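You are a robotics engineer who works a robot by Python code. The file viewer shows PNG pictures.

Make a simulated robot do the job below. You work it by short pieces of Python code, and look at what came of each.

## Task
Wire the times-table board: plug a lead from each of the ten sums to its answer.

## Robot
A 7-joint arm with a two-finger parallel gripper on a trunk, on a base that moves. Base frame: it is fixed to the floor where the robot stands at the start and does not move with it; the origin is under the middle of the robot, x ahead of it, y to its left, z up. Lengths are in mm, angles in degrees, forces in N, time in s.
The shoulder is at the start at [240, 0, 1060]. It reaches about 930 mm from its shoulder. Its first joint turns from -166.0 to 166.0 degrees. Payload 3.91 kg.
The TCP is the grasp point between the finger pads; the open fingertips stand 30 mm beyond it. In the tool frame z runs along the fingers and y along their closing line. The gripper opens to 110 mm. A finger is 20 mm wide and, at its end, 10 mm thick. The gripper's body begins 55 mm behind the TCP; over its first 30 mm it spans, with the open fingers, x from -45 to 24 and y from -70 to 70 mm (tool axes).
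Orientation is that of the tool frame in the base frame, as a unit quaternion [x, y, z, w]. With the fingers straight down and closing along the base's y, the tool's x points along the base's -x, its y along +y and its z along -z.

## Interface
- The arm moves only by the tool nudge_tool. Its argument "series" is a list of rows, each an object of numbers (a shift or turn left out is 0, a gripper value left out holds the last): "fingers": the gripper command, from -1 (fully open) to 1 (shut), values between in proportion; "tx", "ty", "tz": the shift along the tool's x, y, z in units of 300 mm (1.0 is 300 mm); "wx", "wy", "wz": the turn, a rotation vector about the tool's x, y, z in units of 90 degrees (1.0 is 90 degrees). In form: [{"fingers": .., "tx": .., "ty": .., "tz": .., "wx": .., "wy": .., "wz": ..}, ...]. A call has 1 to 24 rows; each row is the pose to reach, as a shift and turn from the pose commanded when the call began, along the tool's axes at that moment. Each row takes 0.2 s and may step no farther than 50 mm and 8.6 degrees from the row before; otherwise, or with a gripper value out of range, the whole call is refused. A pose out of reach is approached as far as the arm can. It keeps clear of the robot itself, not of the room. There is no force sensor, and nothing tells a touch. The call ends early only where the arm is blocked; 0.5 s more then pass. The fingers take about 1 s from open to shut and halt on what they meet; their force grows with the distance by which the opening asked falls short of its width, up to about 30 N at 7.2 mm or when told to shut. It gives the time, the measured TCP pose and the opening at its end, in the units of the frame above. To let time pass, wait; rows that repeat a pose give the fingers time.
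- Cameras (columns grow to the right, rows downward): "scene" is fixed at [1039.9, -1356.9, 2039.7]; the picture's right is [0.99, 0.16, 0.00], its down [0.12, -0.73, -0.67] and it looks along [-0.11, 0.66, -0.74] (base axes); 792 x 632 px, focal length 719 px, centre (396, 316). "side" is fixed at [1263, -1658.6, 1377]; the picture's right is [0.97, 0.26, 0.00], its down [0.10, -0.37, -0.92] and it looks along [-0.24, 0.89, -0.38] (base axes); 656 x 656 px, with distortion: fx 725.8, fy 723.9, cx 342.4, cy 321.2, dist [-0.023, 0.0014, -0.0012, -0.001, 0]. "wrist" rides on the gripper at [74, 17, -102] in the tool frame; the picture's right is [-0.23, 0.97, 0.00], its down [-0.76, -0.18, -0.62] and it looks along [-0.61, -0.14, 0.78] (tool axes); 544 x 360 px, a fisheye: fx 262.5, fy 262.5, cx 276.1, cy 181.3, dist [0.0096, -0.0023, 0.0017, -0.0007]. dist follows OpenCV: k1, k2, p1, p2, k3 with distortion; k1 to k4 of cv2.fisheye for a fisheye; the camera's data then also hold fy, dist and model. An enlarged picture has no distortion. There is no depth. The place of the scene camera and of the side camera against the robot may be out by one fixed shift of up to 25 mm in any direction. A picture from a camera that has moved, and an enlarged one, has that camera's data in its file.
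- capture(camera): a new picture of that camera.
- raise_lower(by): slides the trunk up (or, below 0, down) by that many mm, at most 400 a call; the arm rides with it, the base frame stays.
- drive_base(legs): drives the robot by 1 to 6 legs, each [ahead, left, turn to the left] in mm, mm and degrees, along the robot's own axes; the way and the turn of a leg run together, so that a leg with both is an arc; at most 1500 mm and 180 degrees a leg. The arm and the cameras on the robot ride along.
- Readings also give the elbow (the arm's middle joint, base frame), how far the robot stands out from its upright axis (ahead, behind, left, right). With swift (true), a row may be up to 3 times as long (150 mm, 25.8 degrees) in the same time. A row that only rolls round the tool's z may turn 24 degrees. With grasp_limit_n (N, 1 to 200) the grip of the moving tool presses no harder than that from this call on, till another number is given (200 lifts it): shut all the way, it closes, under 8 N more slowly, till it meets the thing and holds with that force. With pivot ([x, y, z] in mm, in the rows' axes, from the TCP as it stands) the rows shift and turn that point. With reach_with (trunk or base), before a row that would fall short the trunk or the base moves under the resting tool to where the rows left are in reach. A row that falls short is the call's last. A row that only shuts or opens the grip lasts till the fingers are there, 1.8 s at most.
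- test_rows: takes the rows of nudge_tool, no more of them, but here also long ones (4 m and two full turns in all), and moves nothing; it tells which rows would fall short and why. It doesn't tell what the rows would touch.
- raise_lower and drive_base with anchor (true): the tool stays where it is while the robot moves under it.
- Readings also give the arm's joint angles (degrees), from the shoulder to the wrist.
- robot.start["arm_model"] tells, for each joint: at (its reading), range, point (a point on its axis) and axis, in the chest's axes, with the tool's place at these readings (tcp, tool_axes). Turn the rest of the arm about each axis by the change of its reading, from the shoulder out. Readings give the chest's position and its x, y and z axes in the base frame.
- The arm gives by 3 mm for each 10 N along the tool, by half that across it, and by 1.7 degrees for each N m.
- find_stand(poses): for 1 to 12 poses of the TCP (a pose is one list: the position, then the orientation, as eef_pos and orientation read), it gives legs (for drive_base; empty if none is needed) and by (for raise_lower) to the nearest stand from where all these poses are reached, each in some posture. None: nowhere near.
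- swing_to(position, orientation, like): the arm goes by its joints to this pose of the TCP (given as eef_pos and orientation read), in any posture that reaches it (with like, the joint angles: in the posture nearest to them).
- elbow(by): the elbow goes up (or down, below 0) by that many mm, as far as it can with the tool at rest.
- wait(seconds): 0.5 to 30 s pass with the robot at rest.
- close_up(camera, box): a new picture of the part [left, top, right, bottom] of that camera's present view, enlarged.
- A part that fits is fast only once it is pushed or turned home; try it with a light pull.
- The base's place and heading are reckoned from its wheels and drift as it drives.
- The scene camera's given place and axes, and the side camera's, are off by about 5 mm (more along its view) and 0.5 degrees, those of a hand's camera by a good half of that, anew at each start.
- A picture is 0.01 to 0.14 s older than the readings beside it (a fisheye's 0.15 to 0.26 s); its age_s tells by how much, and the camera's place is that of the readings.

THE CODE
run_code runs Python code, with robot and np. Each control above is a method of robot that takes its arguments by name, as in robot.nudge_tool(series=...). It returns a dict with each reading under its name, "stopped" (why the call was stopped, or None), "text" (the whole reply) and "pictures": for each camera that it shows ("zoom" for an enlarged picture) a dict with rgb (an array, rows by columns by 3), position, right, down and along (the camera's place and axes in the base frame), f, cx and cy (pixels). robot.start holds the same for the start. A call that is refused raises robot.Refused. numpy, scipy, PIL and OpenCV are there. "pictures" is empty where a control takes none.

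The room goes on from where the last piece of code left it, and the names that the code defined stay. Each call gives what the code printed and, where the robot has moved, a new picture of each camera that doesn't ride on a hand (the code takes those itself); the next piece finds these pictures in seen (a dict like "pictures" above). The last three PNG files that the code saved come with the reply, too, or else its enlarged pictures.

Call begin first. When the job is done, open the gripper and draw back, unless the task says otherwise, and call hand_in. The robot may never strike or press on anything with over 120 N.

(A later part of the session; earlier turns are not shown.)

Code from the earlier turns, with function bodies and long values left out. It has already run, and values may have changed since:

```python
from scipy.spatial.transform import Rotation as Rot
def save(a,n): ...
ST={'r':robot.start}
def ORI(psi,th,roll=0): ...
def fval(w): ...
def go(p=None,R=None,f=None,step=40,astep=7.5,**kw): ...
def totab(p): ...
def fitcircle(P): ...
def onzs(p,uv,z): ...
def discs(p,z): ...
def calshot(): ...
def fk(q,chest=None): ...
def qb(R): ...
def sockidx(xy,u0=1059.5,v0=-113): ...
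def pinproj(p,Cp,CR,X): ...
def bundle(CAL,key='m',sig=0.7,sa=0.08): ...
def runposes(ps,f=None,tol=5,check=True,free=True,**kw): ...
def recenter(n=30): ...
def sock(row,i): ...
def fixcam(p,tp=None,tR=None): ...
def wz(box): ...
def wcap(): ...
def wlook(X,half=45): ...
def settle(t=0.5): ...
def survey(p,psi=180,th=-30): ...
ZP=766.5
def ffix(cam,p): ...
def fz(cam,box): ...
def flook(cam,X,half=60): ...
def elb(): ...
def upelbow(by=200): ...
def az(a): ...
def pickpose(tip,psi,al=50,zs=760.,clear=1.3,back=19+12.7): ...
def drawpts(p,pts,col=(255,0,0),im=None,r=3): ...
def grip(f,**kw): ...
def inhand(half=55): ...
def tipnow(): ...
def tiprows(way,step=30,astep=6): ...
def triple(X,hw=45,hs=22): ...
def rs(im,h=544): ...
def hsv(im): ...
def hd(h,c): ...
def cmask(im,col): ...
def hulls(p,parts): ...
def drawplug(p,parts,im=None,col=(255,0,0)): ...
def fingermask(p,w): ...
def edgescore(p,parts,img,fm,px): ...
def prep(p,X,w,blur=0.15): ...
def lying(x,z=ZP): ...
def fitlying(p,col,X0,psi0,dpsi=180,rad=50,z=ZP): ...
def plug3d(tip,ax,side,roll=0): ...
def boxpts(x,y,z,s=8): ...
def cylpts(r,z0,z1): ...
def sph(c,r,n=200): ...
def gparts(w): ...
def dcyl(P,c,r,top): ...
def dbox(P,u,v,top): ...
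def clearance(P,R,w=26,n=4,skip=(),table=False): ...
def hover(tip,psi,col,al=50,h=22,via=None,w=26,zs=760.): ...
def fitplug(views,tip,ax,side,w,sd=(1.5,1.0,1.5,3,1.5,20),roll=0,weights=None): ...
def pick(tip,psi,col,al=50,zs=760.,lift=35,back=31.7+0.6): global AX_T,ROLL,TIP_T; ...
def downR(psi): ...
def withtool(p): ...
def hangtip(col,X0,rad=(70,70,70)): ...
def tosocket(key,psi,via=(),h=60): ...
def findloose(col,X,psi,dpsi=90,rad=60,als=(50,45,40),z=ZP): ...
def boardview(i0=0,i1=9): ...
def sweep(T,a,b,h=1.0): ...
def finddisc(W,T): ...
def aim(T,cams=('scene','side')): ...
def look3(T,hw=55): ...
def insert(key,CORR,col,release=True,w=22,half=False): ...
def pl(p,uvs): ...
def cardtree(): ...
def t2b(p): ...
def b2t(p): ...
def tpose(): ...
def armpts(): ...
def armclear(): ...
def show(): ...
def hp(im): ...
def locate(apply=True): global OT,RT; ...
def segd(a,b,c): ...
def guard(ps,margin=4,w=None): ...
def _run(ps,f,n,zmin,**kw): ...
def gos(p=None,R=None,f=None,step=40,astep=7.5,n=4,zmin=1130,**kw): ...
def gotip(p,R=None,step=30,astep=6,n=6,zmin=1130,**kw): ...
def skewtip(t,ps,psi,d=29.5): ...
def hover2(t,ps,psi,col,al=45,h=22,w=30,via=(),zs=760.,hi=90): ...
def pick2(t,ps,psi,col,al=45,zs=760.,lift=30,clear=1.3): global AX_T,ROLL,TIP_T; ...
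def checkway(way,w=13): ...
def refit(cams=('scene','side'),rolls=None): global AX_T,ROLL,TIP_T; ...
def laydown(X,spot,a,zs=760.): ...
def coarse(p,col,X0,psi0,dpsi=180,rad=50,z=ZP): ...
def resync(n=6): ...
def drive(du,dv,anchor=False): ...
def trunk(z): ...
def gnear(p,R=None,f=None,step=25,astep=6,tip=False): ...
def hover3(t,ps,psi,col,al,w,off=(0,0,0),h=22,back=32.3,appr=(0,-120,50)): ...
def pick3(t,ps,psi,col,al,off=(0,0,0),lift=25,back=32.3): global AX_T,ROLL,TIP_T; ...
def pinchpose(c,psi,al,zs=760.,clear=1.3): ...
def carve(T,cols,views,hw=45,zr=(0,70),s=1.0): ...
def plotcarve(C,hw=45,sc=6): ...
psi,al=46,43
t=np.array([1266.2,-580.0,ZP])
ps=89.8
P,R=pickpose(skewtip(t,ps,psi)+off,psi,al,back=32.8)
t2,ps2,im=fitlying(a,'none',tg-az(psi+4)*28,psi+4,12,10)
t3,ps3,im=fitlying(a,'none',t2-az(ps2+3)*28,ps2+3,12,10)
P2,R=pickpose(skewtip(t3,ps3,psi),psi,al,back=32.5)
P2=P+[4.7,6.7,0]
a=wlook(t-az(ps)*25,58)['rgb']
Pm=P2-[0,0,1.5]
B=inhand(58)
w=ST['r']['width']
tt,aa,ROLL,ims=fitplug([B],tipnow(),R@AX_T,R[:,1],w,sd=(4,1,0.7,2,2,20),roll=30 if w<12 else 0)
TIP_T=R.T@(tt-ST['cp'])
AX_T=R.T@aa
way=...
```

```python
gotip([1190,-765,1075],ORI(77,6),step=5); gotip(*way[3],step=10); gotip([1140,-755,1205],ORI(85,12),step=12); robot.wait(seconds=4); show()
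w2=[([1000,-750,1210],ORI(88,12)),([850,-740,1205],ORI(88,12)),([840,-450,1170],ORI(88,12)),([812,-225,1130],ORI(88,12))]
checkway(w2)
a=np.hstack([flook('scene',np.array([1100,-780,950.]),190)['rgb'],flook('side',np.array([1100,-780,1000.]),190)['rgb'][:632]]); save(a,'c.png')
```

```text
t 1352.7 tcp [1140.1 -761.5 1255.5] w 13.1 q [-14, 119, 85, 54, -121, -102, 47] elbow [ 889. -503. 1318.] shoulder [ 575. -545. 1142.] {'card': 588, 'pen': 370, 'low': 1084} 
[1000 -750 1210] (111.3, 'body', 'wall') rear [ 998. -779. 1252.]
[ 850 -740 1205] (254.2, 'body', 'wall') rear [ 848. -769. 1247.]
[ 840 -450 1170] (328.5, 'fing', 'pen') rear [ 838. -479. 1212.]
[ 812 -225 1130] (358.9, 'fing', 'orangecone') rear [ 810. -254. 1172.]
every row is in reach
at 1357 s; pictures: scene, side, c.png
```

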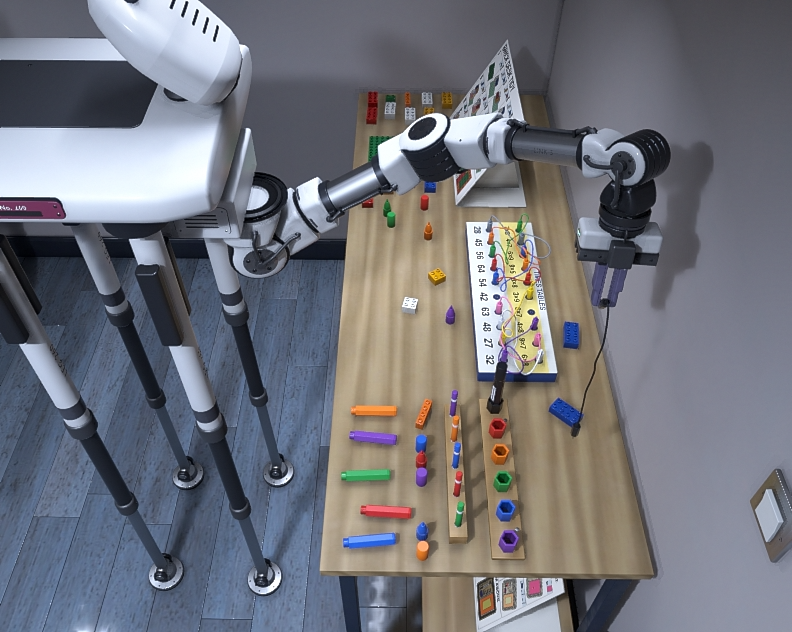

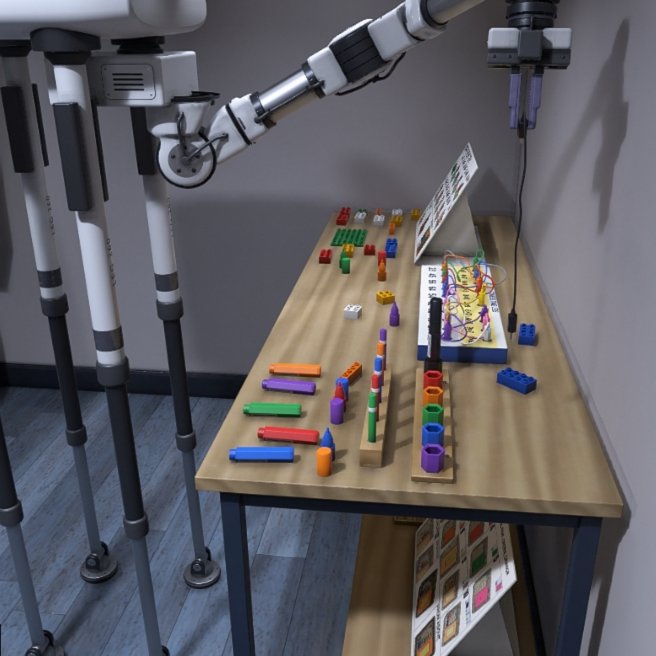

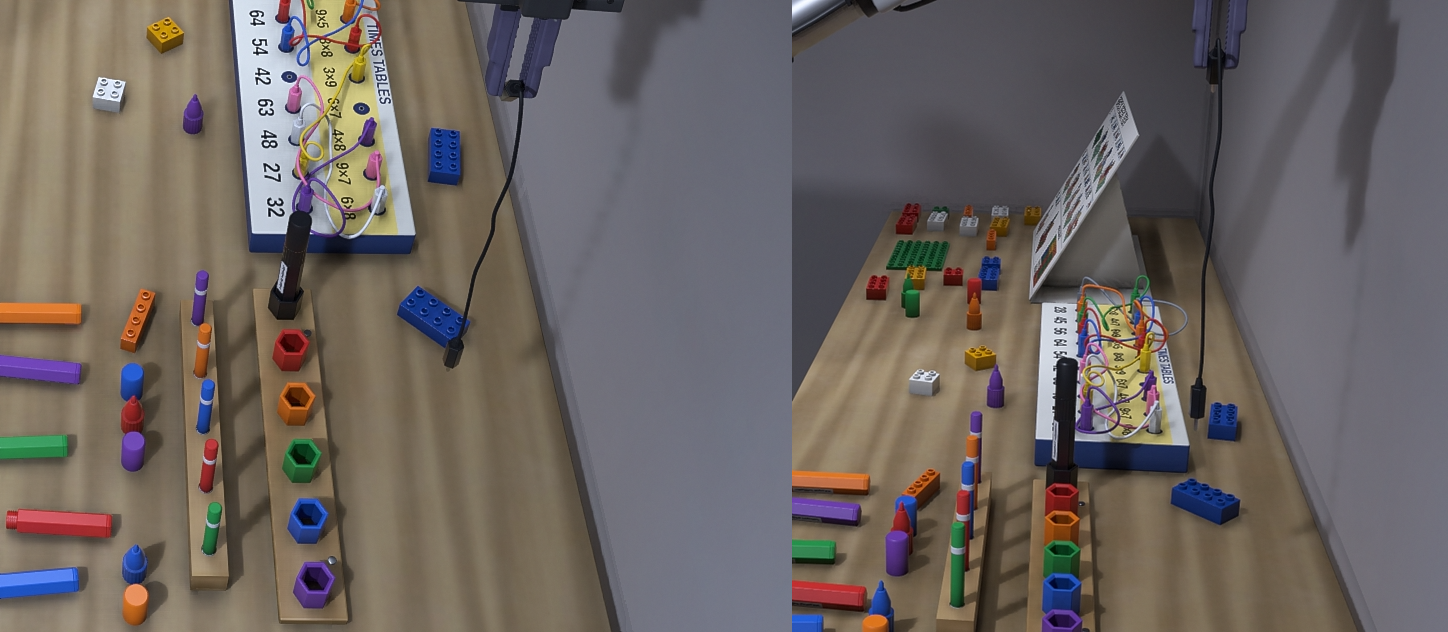

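```python
for p,r in w2: gotip(p,r,step=14,astep=5); show()
robot.wait(seconds=8)
X,im=hangtip('black',tipnow()+[0,-52,-287],(30,30,15)); save(im,'a.png')
for q in (150,160,170,180):
    R=downR(q); print(q,clearance(sock(0,5)-[0,0,14]-R@TIP_T,R,22,5))
```

```text
t 1359.9 tcp [1001.3 -757.2 1257.9] w 13.1 q [-29, 115, 65, 90, -121, -102, 19] elbow [ 872. -417. 1305.] shoulder [ 575. -545. 1141.] {'card': 522, 'pen': 389, 'low': 1083} 
t 1363.3 tcp [ 850.1 -746.8 1254.1] w 13.1 q [-36, 113, 51, 114, -130, -100, -2] elbow [ 847. -376. 1303.] shoulder [ 575. -545. 1141.] {'card': 504, 'pen': 407, 'low': 1083} 
t 1370.4 tcp [ 840.9 -457.6 1220.6] w 13.1 q [-90, 104, 48, 122, -137, -106, 42] elbow [ 604. -202. 1251.] shoulder [ 574. -545. 1140.] {'card': 549, 'pen': 446, 'low': 1082} 
t 1376.1 tcp [ 811.6 -232.  1180.6] w 13.1 q [-113, 108, 66, 105, -127, -107, 88] elbow [ 474. -221. 1265.] shoulder [ 575. -545. 1138.] {'card': 463, 'pen': 445, 'low': 1080} 
hang [ 814.5  -293.25  845.5 ] score 1.58 offset [   2.5   -68.25 -284.5 ]
150 [(3.4, 'fing', 'board'), (5.6, 'fing', 'plug04'), (18.9, 'fing', 'plug06'), (28.2, 'body', 'plug03'), (31.3, 'cam', 'yellowbrick')]
160 [(3.4, 'fing', 'board'), (9.0, 'fing', 'plug04'), (17.6, 'fing', 'plug06'), (31.3, 'cam', 'yellowbrick'), (33.4, 'body', 'purplecone')]
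170 [(3.4, 'fing', 'board'), (11.4, 'fing', 'plug04'), (17.5, 'fing', 'plug06'), (34.3, 'body', 'purplecone'), (36.2, 'cam', 'yellowbrick')]
180 [(3.4, 'fing', 'board'), (14.8, 'fing', 'plug04'), (15.1, 'fing', 'plug06'), (37.5, 'body', 'purplecone'), (39.3, 'cam', 'whitebrick')]
at 1384 s; pictures: scene, side, a.png
```

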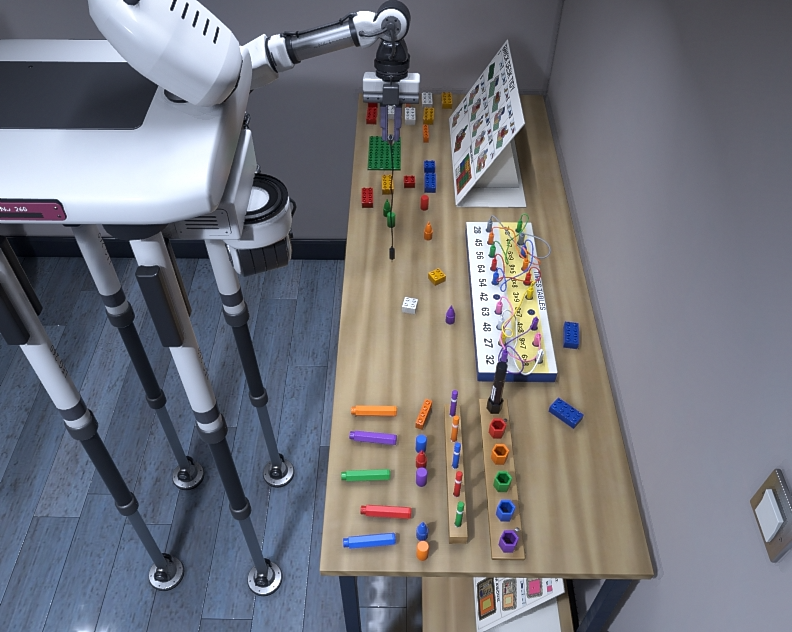

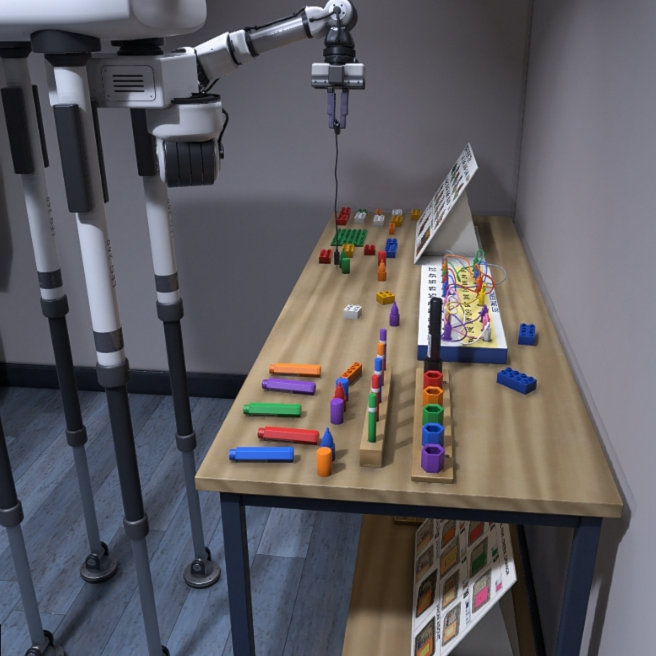

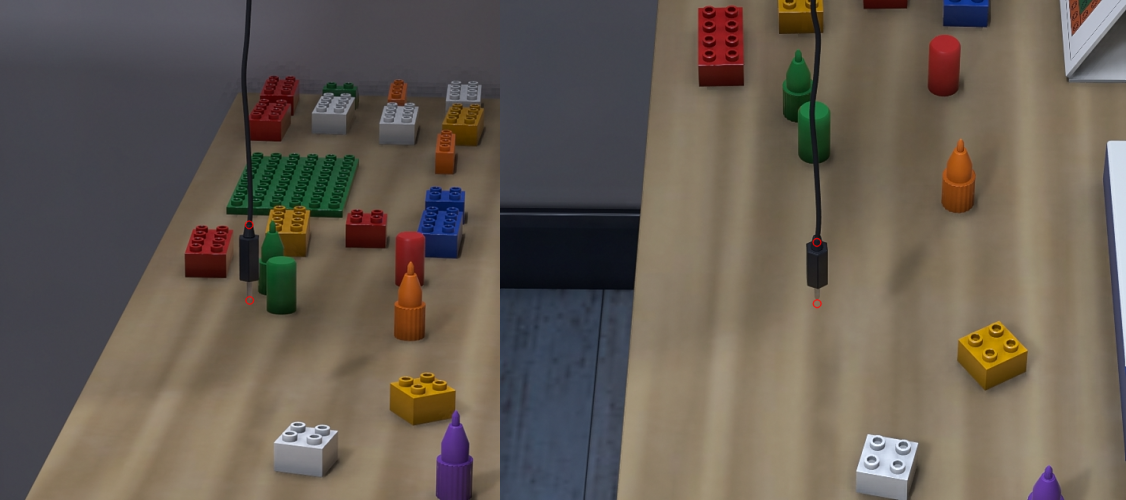

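```python
for q in (185,190,195,200,205):
    R=downR(q); print(q,clearance(sock(0,5)-[0,0,14]-R@TIP_T,R,22,4,skip=('board',)))
for tip,q in (((880,-575),255),((885,-560),240),((870,-540),235),((860,-520),225),((845,-490),215)):
    P_,R_=pickpose(np.array([*tip,ZP]),q,43,back=32.8); print(tip,q,np.hypot(tip[0]-1061,tip[1]+352).round(),clearance(P_,R_,26,4))
```

```text
185 [(13.3, 'fing', 'plug06'), (16.9, 'fing', 'plug04'), (35.8, 'cam', 'whitebrick'), (37.7, 'cam', 'purplecone')]
190 [(11.8, 'fing', 'plug06'), (17.7, 'fing', 'plug04'), (30.0, 'cam', 'purplecone'), (35.3, 'cam', 'whitebrick')]
195 [(10.7, 'fing', 'plug06'), (17.6, 'fing', 'plug04'), (23.0, 'cam', 'purplecone'), (36.1, 'cam', 'whitebrick')]
200 [(9.3, 'fing', 'plug06'), (17.6, 'cam', 'purplecone'), (17.8, 'fing', 'plug04'), (39.5, 'cam', 'whitebrick')]
205 [(7.7, 'fing', 'plug06'), (14.9, 'cam', 'purplecone'), (18.4, 'fing', 'plug04'), (36.8, 'body', 'plug07')]
(880, -575) 255 287.0 [(35.5, 'box', 'purplecone'), (36.0, 'body', 'board'), (38.5, 'flange', 'purplecone'), (39.6, 'box', 'table')]
(885, -560) 240 272.0 [(20.0, 'body', 'board'), (23.8, 'box', 'purplecone'), (31.3, 'flange', 'purplecone'), (39.6, 'box', 'board')]
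(870, -540) 235 268.0 [(16.0, 'box', 'purplecone'), (26.6, 'body', 'board'), (28.7, 'flange', 'purplecone'), (37.0, 'body', 'purplecone')]
(860, -520) 225 262.0 [(7.3, 'box', 'purplecone'), (28.1, 'body', 'purplecone'), (28.9, 'flange', 'purplecone'), (30.0, 'body', 'board')]
(845, -490) 215 256.0 [(0.7, 'box', 'purplecone'), (20.0, 'body', 'purplecone'), (29.4, 'flange', 'purplecone'), (30.3, 'body', 'whitebrick')]
at 1384 s; pictures: none, as the robot has not moved
```

```python
OFF=X-tipnow(); spot=np.array([806,-285,0.])
for q in (125,165,205):
    O2=Rot.from_euler('z',q-88,degrees=True).as_matrix()@OFF*[0.9,0.9,1]; p=spot-O2; p[2]=1130
    gotip(p,ORI(q,12),step=10,astep=4); show()
robot.wait(seconds=8)
X,im=hangtip('black',tipnow()+O2,(30,30,15)); save(im,'a.png')
laydown(X,(806,-285),-5)
save(flook('scene',np.array([900,-300,830.]),130)['rgb'],'b.png')
```

```text
Traceback (most recent call last):
  File "code133", line 4, in <module>
    gotip(p,ORI(q,12),step=10,astep=4); show()
    ~~~~~^^^^^^^^^^^^^^^^^^^^^^^^^^^^^
  File "code56", line 17, in gotip
    def gotip(p,R=None,step=30,astep=6,n=6,zmin=1130,**kw): _run(tiprows([(p,R)],step,astep),None,n,zmin,**kw)
                                                            ~~~~^^^^^^^^^^^^^^^^^^^^^^^^^^^^^^^^^^^^^^^^^^^^^^
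  File "code56", line 12, in _run
    runposes(ps[i:i+n],f,**kw)
    ~~~~~~~~^^^^^^^^^^^^^^^^^^
  File "code11", line 9, in runposes
    if 'every row is in reach' not in t: raise RuntimeError('reach: '+t)
                                         ^^^^^^^^^^^^^^^^^^^^^^^^^^^^^^^
RuntimeError: reach: would fall short: row 4 (row 4: the arm would meet the robot's body; short by 4.0 mm and 4.0 degrees; another posture of the arm reaches the last pose; with reach_with the robot looks for a place from which the rows are in reach)
at 1386 s; pictures: scene, side
```

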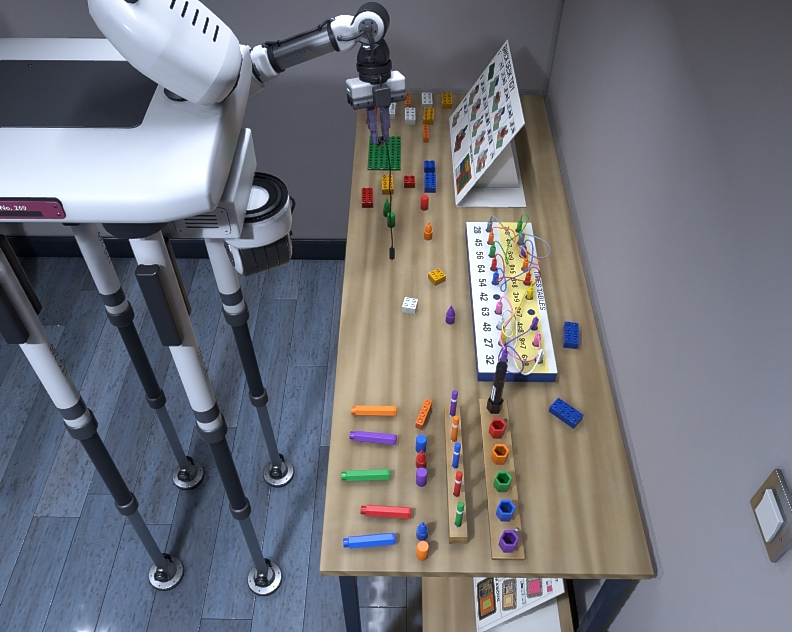

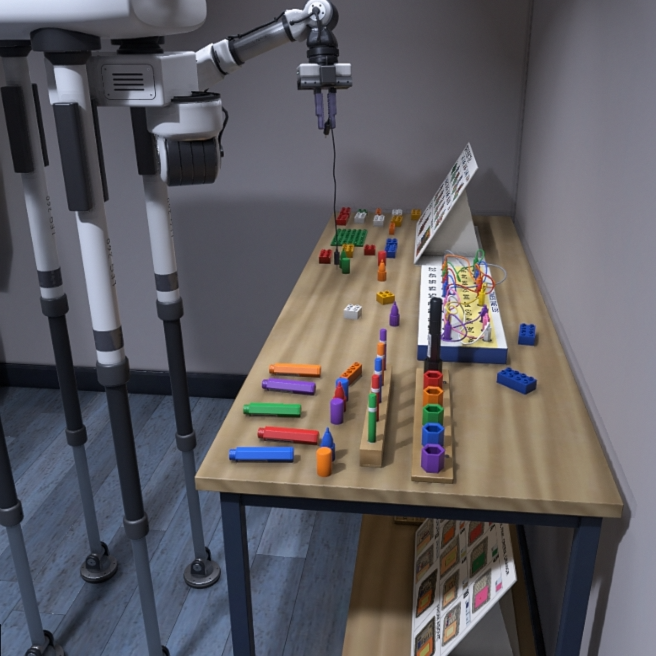

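```python
show()
gotip([808,-220,1120],ORI(90,12),step=10,astep=4); robot.wait(seconds=6)
X,im=hangtip('black',tipnow()+OFF,(30,30,15))
laydown(X,(806,-280),-3); show()
save(flook('scene',np.array([900,-300,830.]),130)['rgb'],'b.png')
T=sock(0,5)
way=[([930,-290,975],ORI(150,12)),([945,-360,965],ORI(215,20)),([1010,-385,925],ORI(215,36)),(T+[0,0,70],downR(200))]
checkway(way)
```

```text
t 1386.2 tcp [ 787.8 -240.1 1180.3] w 13.1 q [-117, 102, 61, 111, -125, -107, 64] elbow [ 446. -220. 1235.] shoulder [ 574. -545. 1142.] {'card': 493, 'pen': 448, 'low': 1084} 
hang [ 813.   -288.25  836.75] score 1.56 offset [   5.    -68.25 -283.25]
laid; tip at [ 905.86 -217.25  973.25]
t 1404.1 tcp [ 905.2 -223.8 1022.5] w 13.1 q [-100, 98, 84, 104, -111, -93, 84] elbow [ 548. -191. 1192.] shoulder [ 574. -545. 1141.] {'card': 305, 'pen': 447, 'low': 1083} 
[ 930 -290  975] (190.7, 'fing', 'plug04') rear [ 955. -306. 1017.]
[ 945 -360  965] (169.8, 'fing', 'purplecone') rear [ 965. -347. 1010.]
[1010 -385  925] (116.1, 'fing', 'plug06') rear [1019. -380.  975.]
[1061. -352.  866.] (54.2, 'fing', 'plug06') rear [1061. -352.  917.]
every row is in reach
at 1404 s; pictures: scene, side, b.png
```

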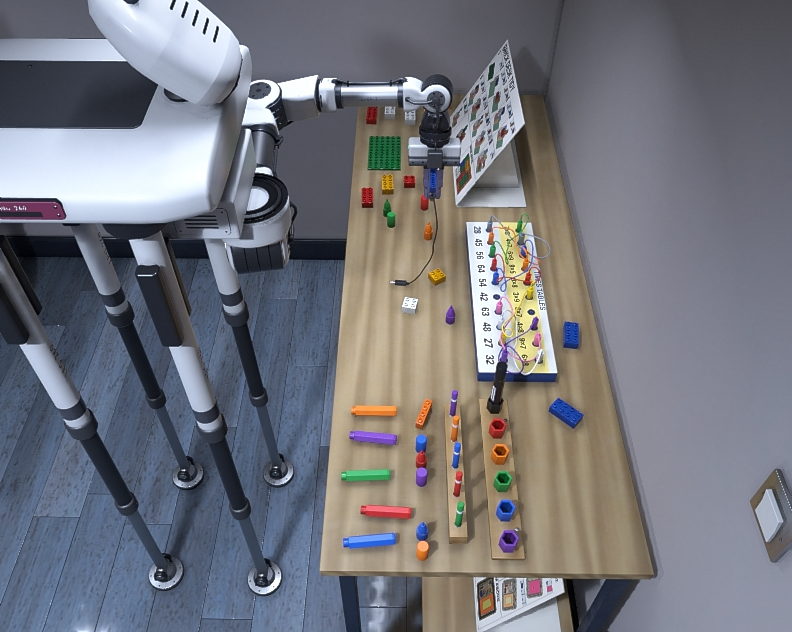

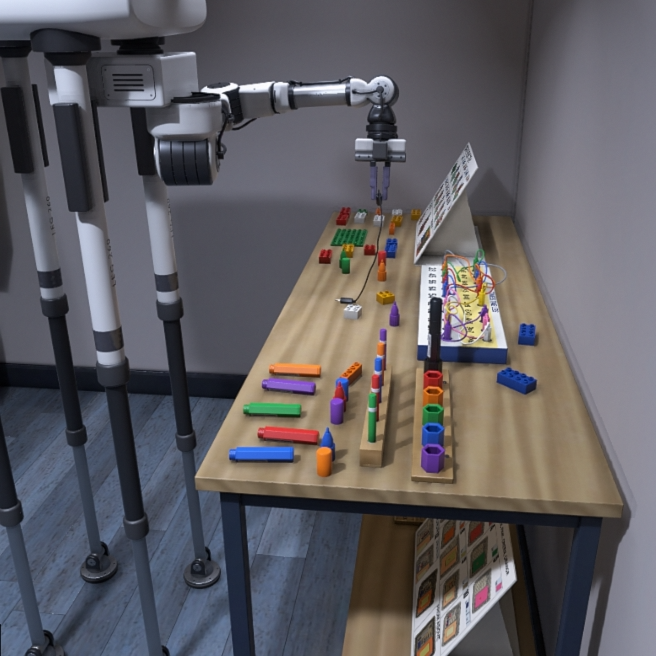

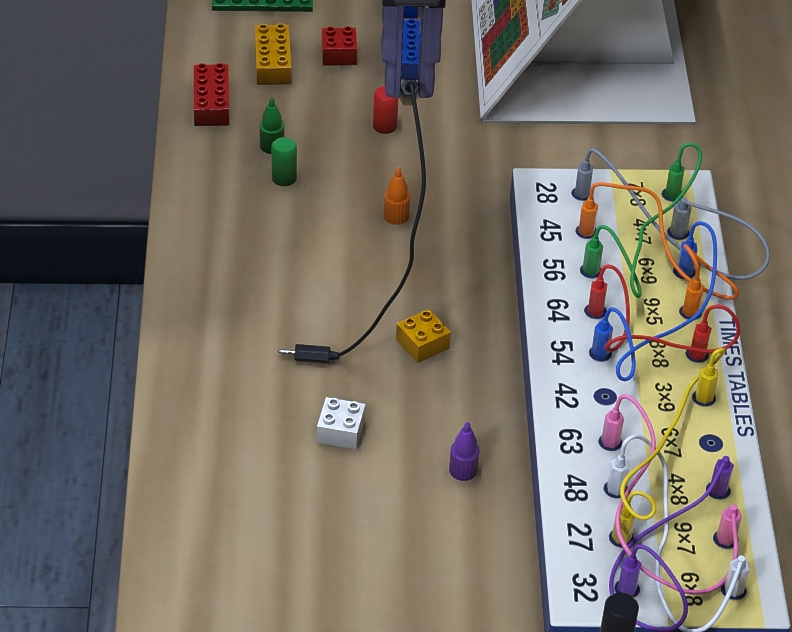

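```python
for p,r in way: gotip(p,r,step=15,astep=5); show()
settle(); save(boardview(3,7),'b.png'); resync()
gotip(T+[0,0,32],downR(197),step=12); settle(); save(look3(T),'a.png'); print(ST['r']['width'])
```

```text
t 1407.5 tcp [ 936.3 -293.3 1023.7] w 13.1 q [-101, 106, 87, 118, -108, -74, 13] elbow [ 547. -199. 1242.] shoulder [ 575. -546. 1143.] {'card': 367, 'pen': 426, 'low': 1085} 
t 1412.1 tcp [ 946.1 -360.  1014.8] w 13.1 q [-93, 107, 86, 133, -86, -76, -78] elbow [ 591. -202. 1250.] shoulder [ 574. -546. 1144.] {'card': 461, 'pen': 334, 'low': 1086} 
t 1413.9 tcp [ 999.2 -395.1  973.9] w 13.1 q [-81, 106, 97, 136, -60, -76, -97] elbow [ 663. -207. 1234.] shoulder [ 574. -546. 1140.] {'card': 465, 'pen': 243, 'low': 1082} 
t 1415.5 tcp [1039.9 -358.8  909.3] w 13.1 q [-85, 98, 110, 131, -31, -58, -90] elbow [ 639. -191. 1176.] shoulder [ 575. -544. 1140.] {'card': 412, 'pen': 227, 'low': 990} 
recenter 6 [-0.74 -0.62  0.67] [0.03 0.04 0.08] sd [0.32 0.82 0.3 ] [0.03 0.05 0.08]
13.1
at 1421 s; pictures: scene, side, b.png, a.png
```

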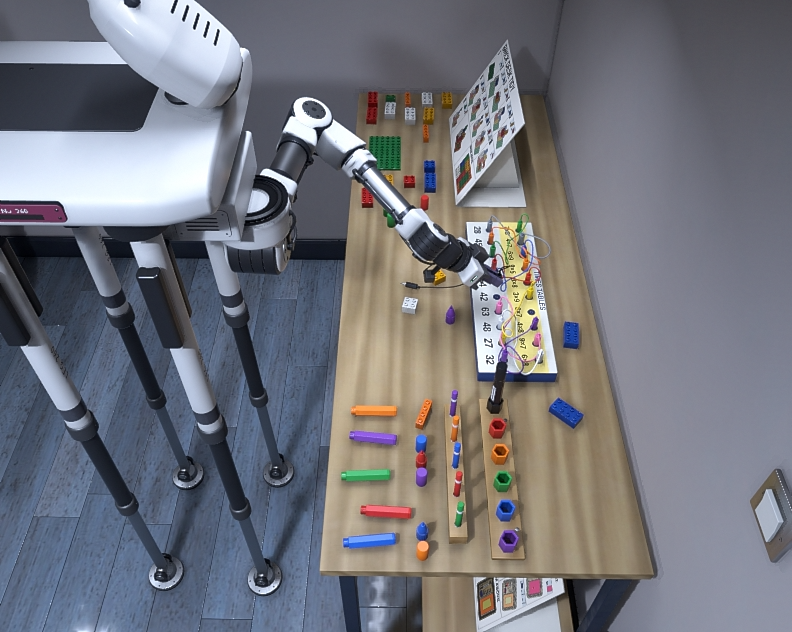

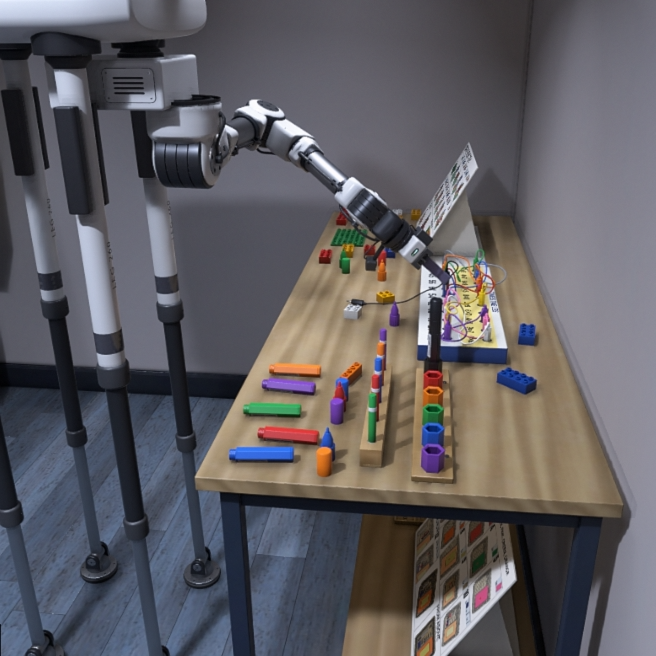

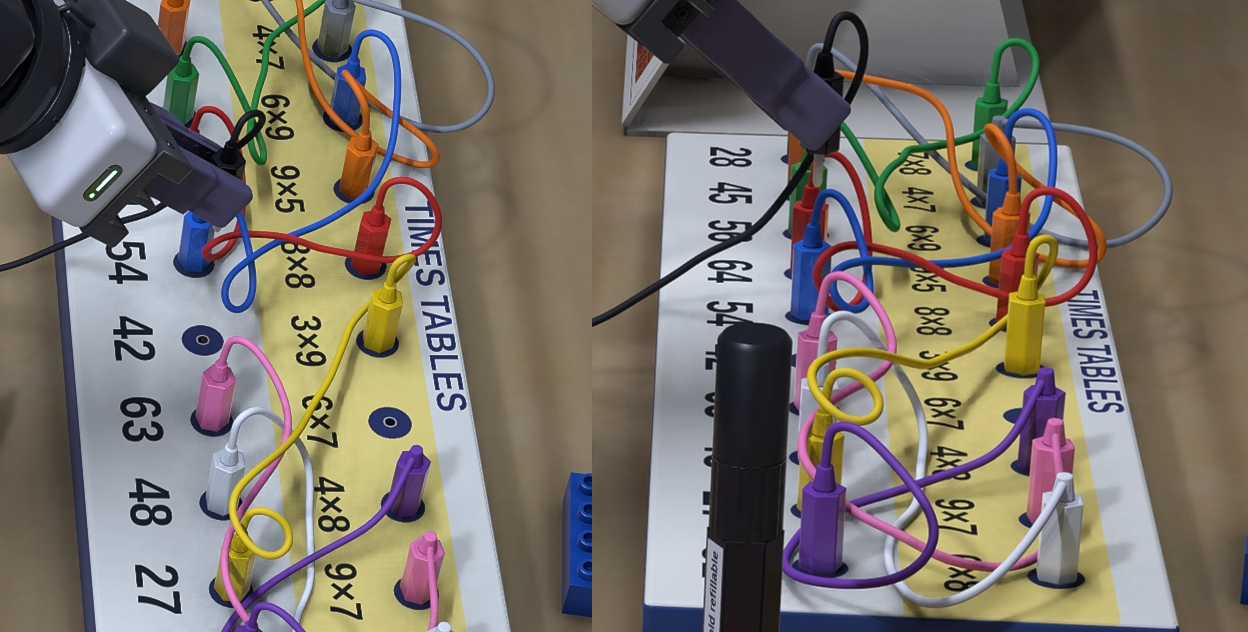

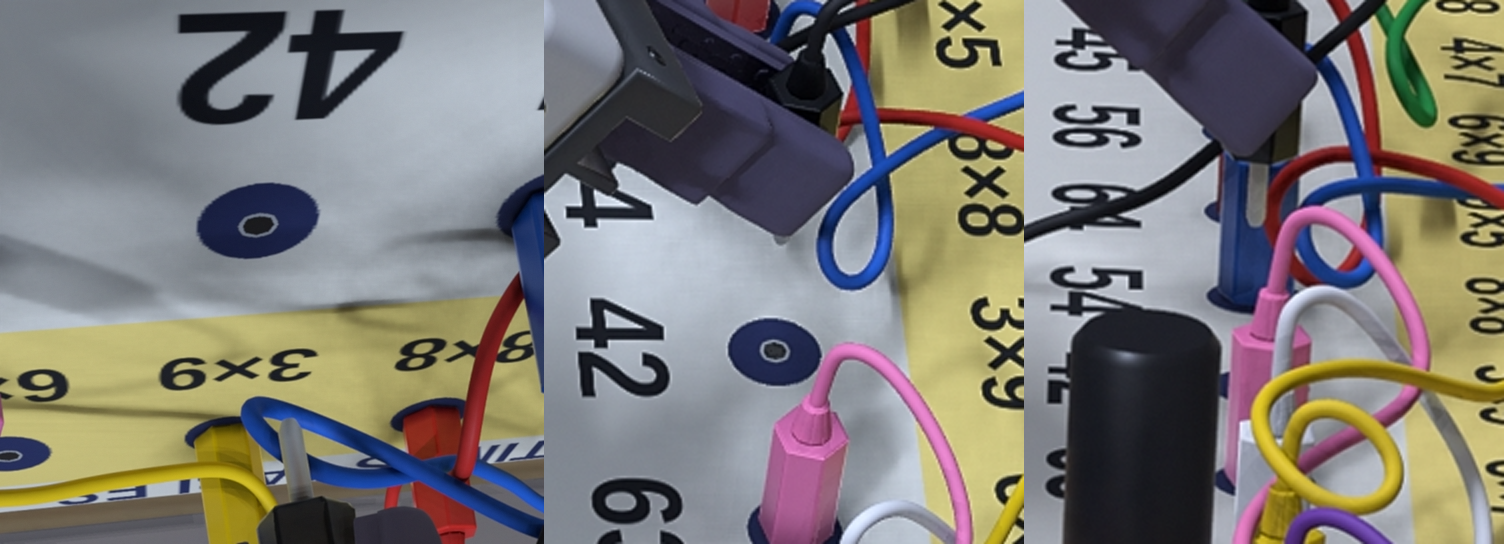

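```python
gotip(T+[0,0,6],step=10); CORR,im=aim(T); save(im,'a.png'); print(CORR); show()
save(np.hstack([flook('scene',np.array([930,-340,800.]),90)['rgb'],flook('side',np.array([940,-370,815.]),70)['rgb'][:632]]),'c.png')
```

```text
fit [  0.33  -0.01   0.75   0.35  -1.42 -10.82] score 74.6
disc 0.81 [-0.55  0.77 -0.89] tip-T [0.21 0.21 4.79] pred [0. 0. 6.] axis [ 0.   -0.03 -1.  ]
[ 0.21  0.21 -1.21]
t 1423.1 tcp [1037.9 -357.9  847.5] w 13.1 q [-85, 91, 117, 128, -22, -54, -89] elbow [ 635. -187. 1129.] shoulder [ 574. -545. 1136.] {'card': 391, 'pen': 216, 'low': 929}
at 1423 s; pictures: scene, side, a.png, c.png
```

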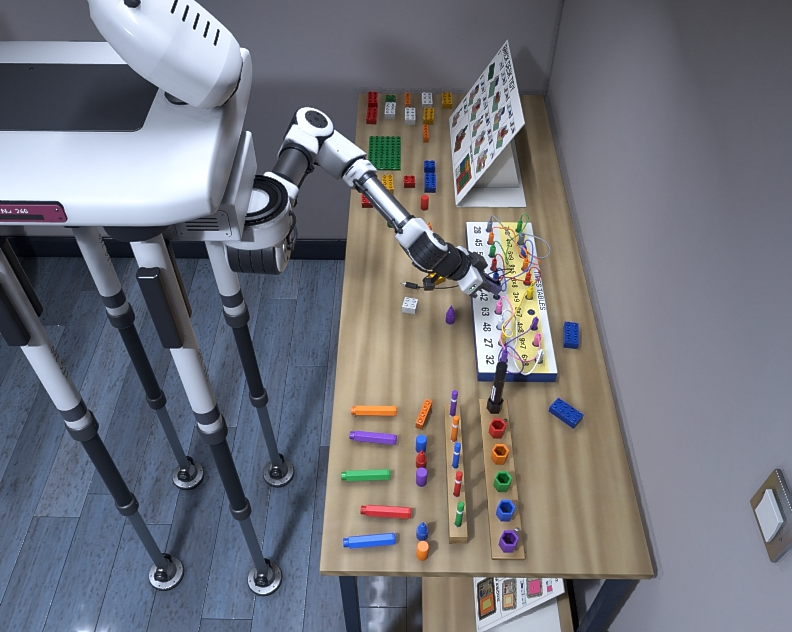

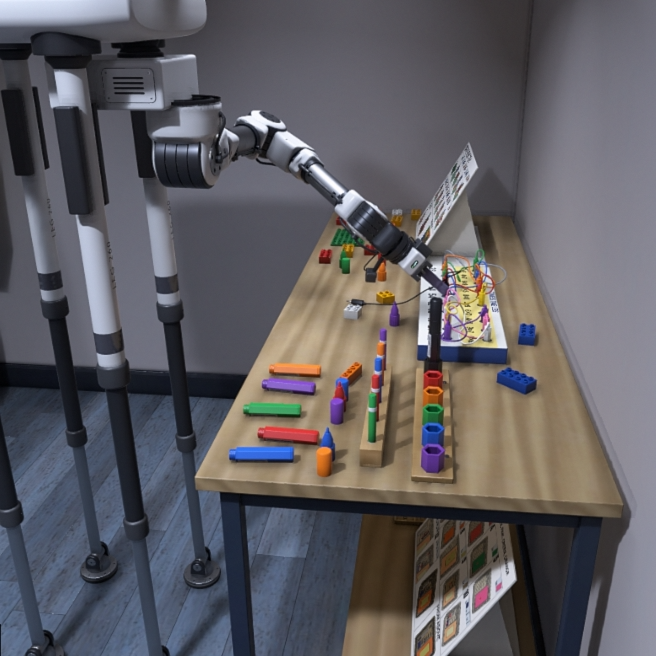

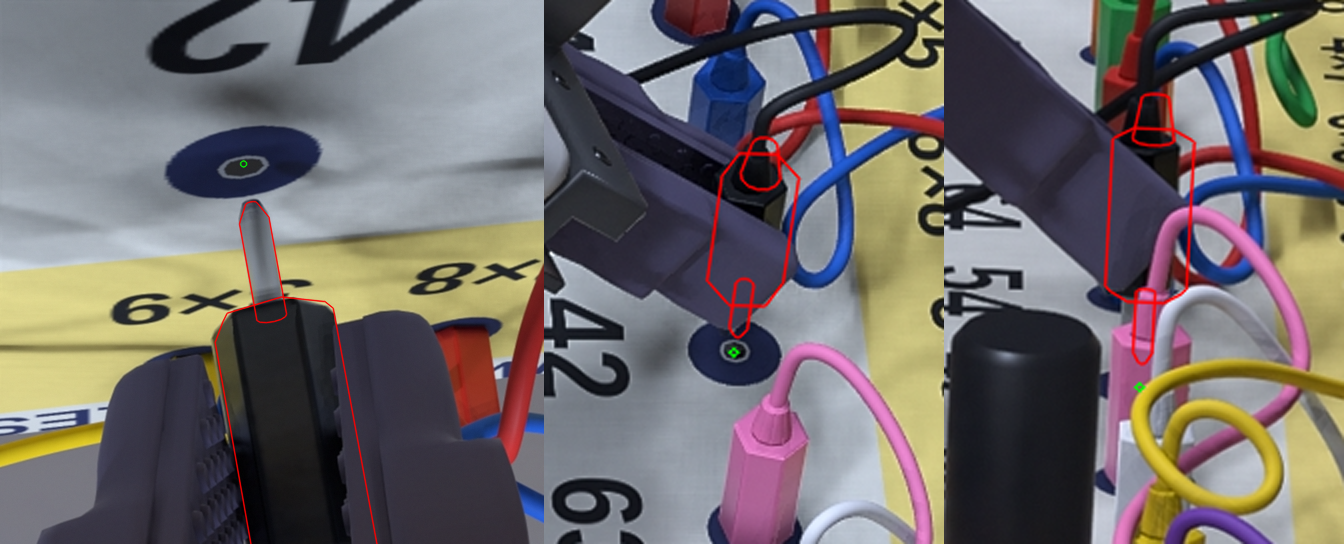

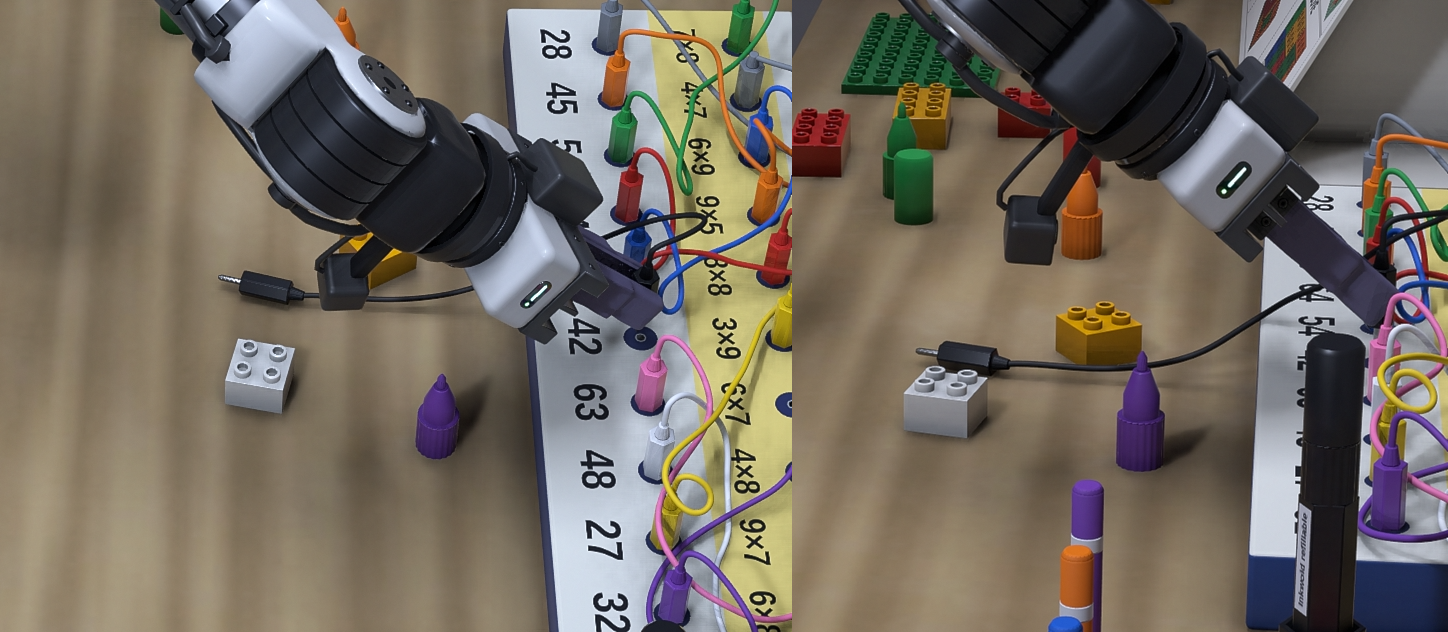

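```python
CORR=np.array([-0.6,0.0,-0.8])
im=insert((0,5),CORR,'black',w=21); save(im,'a.png')
gos([960,-215,965],ORI(170,-5)); settle()
t,ps,im=findloose('black',(862,-283),170,30,30); save(im,'b.png'); show()
```

```text
insert (0, 5) [(-4, 1.3), (-10, 3.0), (-17, 3.4), (-19.5, 4.6), ('pull', -2.2, 'rose', 0.4)] w 13.0
black coarse 0.32 [ 832.77 -290.03  766.5 ] 176.0 fine 58.9 [ 835.02 -279.12  766.5 ] 162.8
   50 [(2.0, 'fing', 'yellowbrick'), (12.1, 'body', 'purplecone'), (17.9, 'box', 'yellowbrick')]
   45 [(4.9, 'fing', 'yellowbrick'), (20.4, 'box', 'yellowbrick'), (21.9, 'body', 'purplecone')]
   40 [(8.0, 'fing', 'yellowbrick'), (23.4, 'box', 'yellowbrick'), (24.3, 'fing', 'whitebrick')]
t 1438.6 tcp [ 960.4 -214.4  965.7] w 20.9 q [-88, 107, 99, 99, -105, -84, 2] elbow [ 620. -199. 1230.] shoulder [ 575. -545. 1133.] {'card': 260, 'pen': 424, 'low': 1075}
at 1439 s; pictures: scene, side, a.png, b.png
```

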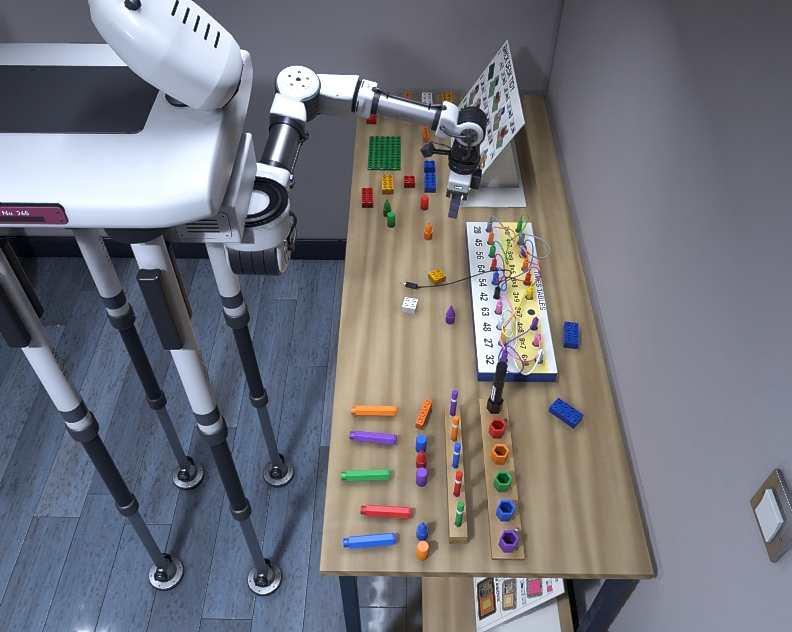

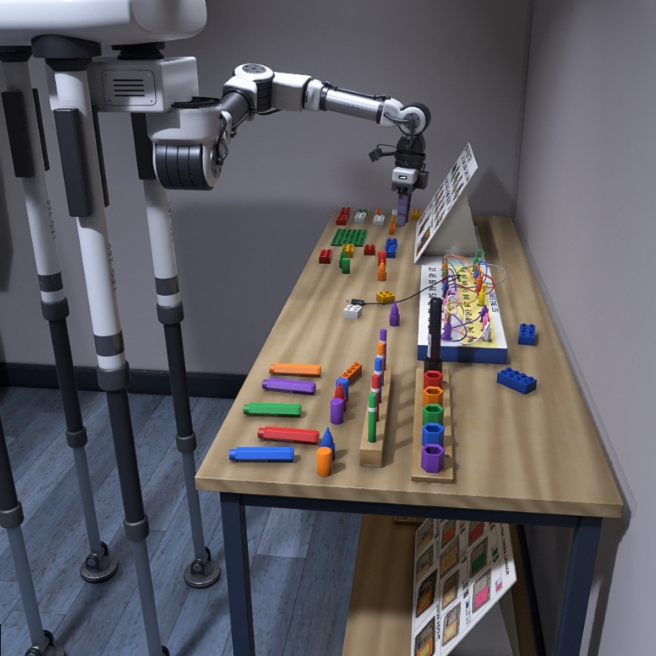

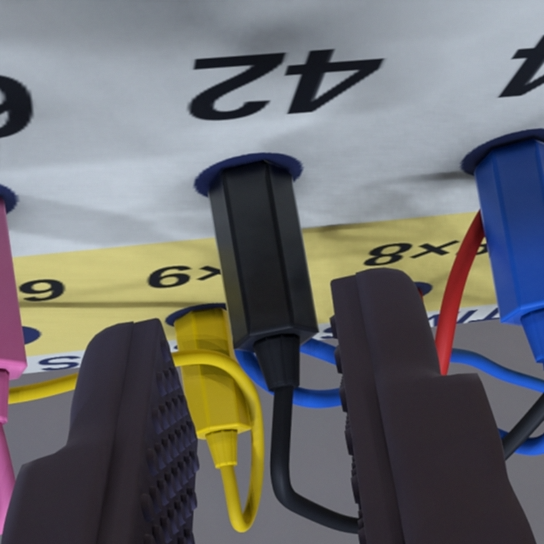

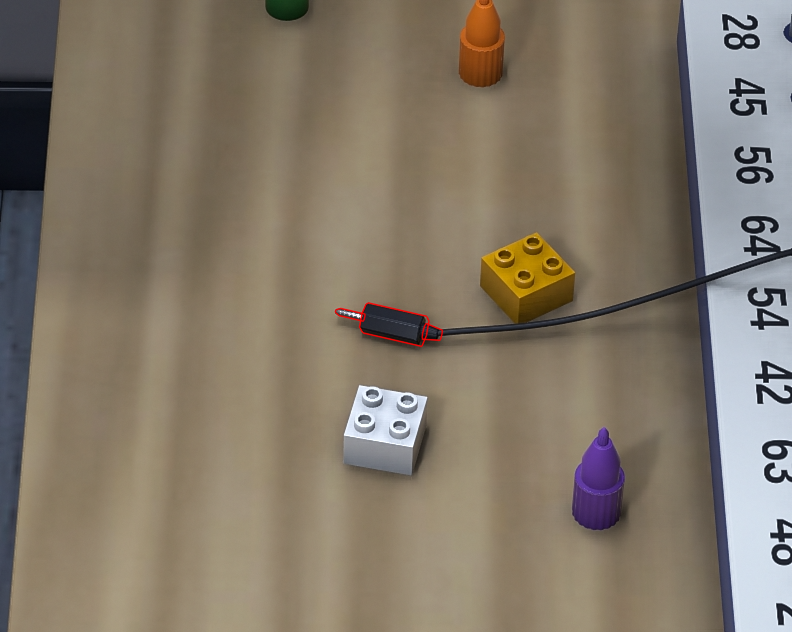

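```python
for q in (153,157,160,163):
    for al in (40,43):
        P,R=pickpose(skewtip(t,ps,q),q,al,back=32.8); print(q,al,clearance(P,R,25,3))
psi,al=158,41
P,R=pickpose(skewtip(t,ps,psi),psi,al,back=32.8)
gos([900,-280,930],ORI(160,-20),f=fval(25)); gos(P+[0,0,80],R); gos(P+[0,0,22],R,step=20); settle(); show(); print(tpose()[0]-ST['cp'])
A=wlook(t-az(ps)*25,58); t,ps,im=fitlying(A,'none',t-az(ps)*28,ps,12,10); save(im,'a.png')
save(np.hstack([flook('scene',np.array([900,-310,800.]),75)['rgb'],flook('side',np.array([900,-310,815.]),70)['rgb'][:632]]),'c.png')
```

```text
153 40 [(6.4, 'fing', 'yellowbrick'), (21.1, 'fing', 'whitebrick'), (31.5, 'box', 'yellowbrick')]
153 43 [(5.1, 'fing', 'yellowbrick'), (20.8, 'fing', 'whitebrick'), (29.0, 'box', 'purplecone')]
157 40 [(6.7, 'fing', 'yellowbrick'), (22.6, 'fing', 'whitebrick'), (28.2, 'box', 'yellowbrick')]
157 43 [(5.1, 'fing', 'yellowbrick'), (22.6, 'fing', 'whitebrick'), (26.7, 'box', 'yellowbrick')]
160 40 [(7.0, 'fing', 'yellowbrick'), (23.8, 'fing', 'whitebrick'), (25.9, 'box', 'yellowbrick')]
160 43 [(5.2, 'fing', 'yellowbrick'), (23.8, 'fing', 'whitebrick'), (24.4, 'box', 'yellowbrick')]
163 40 [(7.5, 'fing', 'yellowbrick'), (23.8, 'box', 'yellowbrick'), (24.8, 'fing', 'whitebrick')]
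163 43 [(5.6, 'fing', 'yellowbrick'), (21.9, 'box', 'yellowbrick'), (24.6, 'body', 'purplecone')]
t 1442.2 tcp [ 877.5 -293.9  812.9] w 25.1 q [-69, 99, 124, 104, -98, -96, -8] elbow [ 728. -223. 1170.] shoulder [ 573. -545. 1131.] {'card': 310, 'pen': 231, 'low': 908} 
[ 0.01 -0.24  0.4 ]
none coarse 0.00 [ 835.02 -279.12  766.5 ] 162.79377315468213 fine 48.5 [ 836.2  -280.01  766.5 ] 163.2
at 1442 s; pictures: scene, side, a.png, c.png
```

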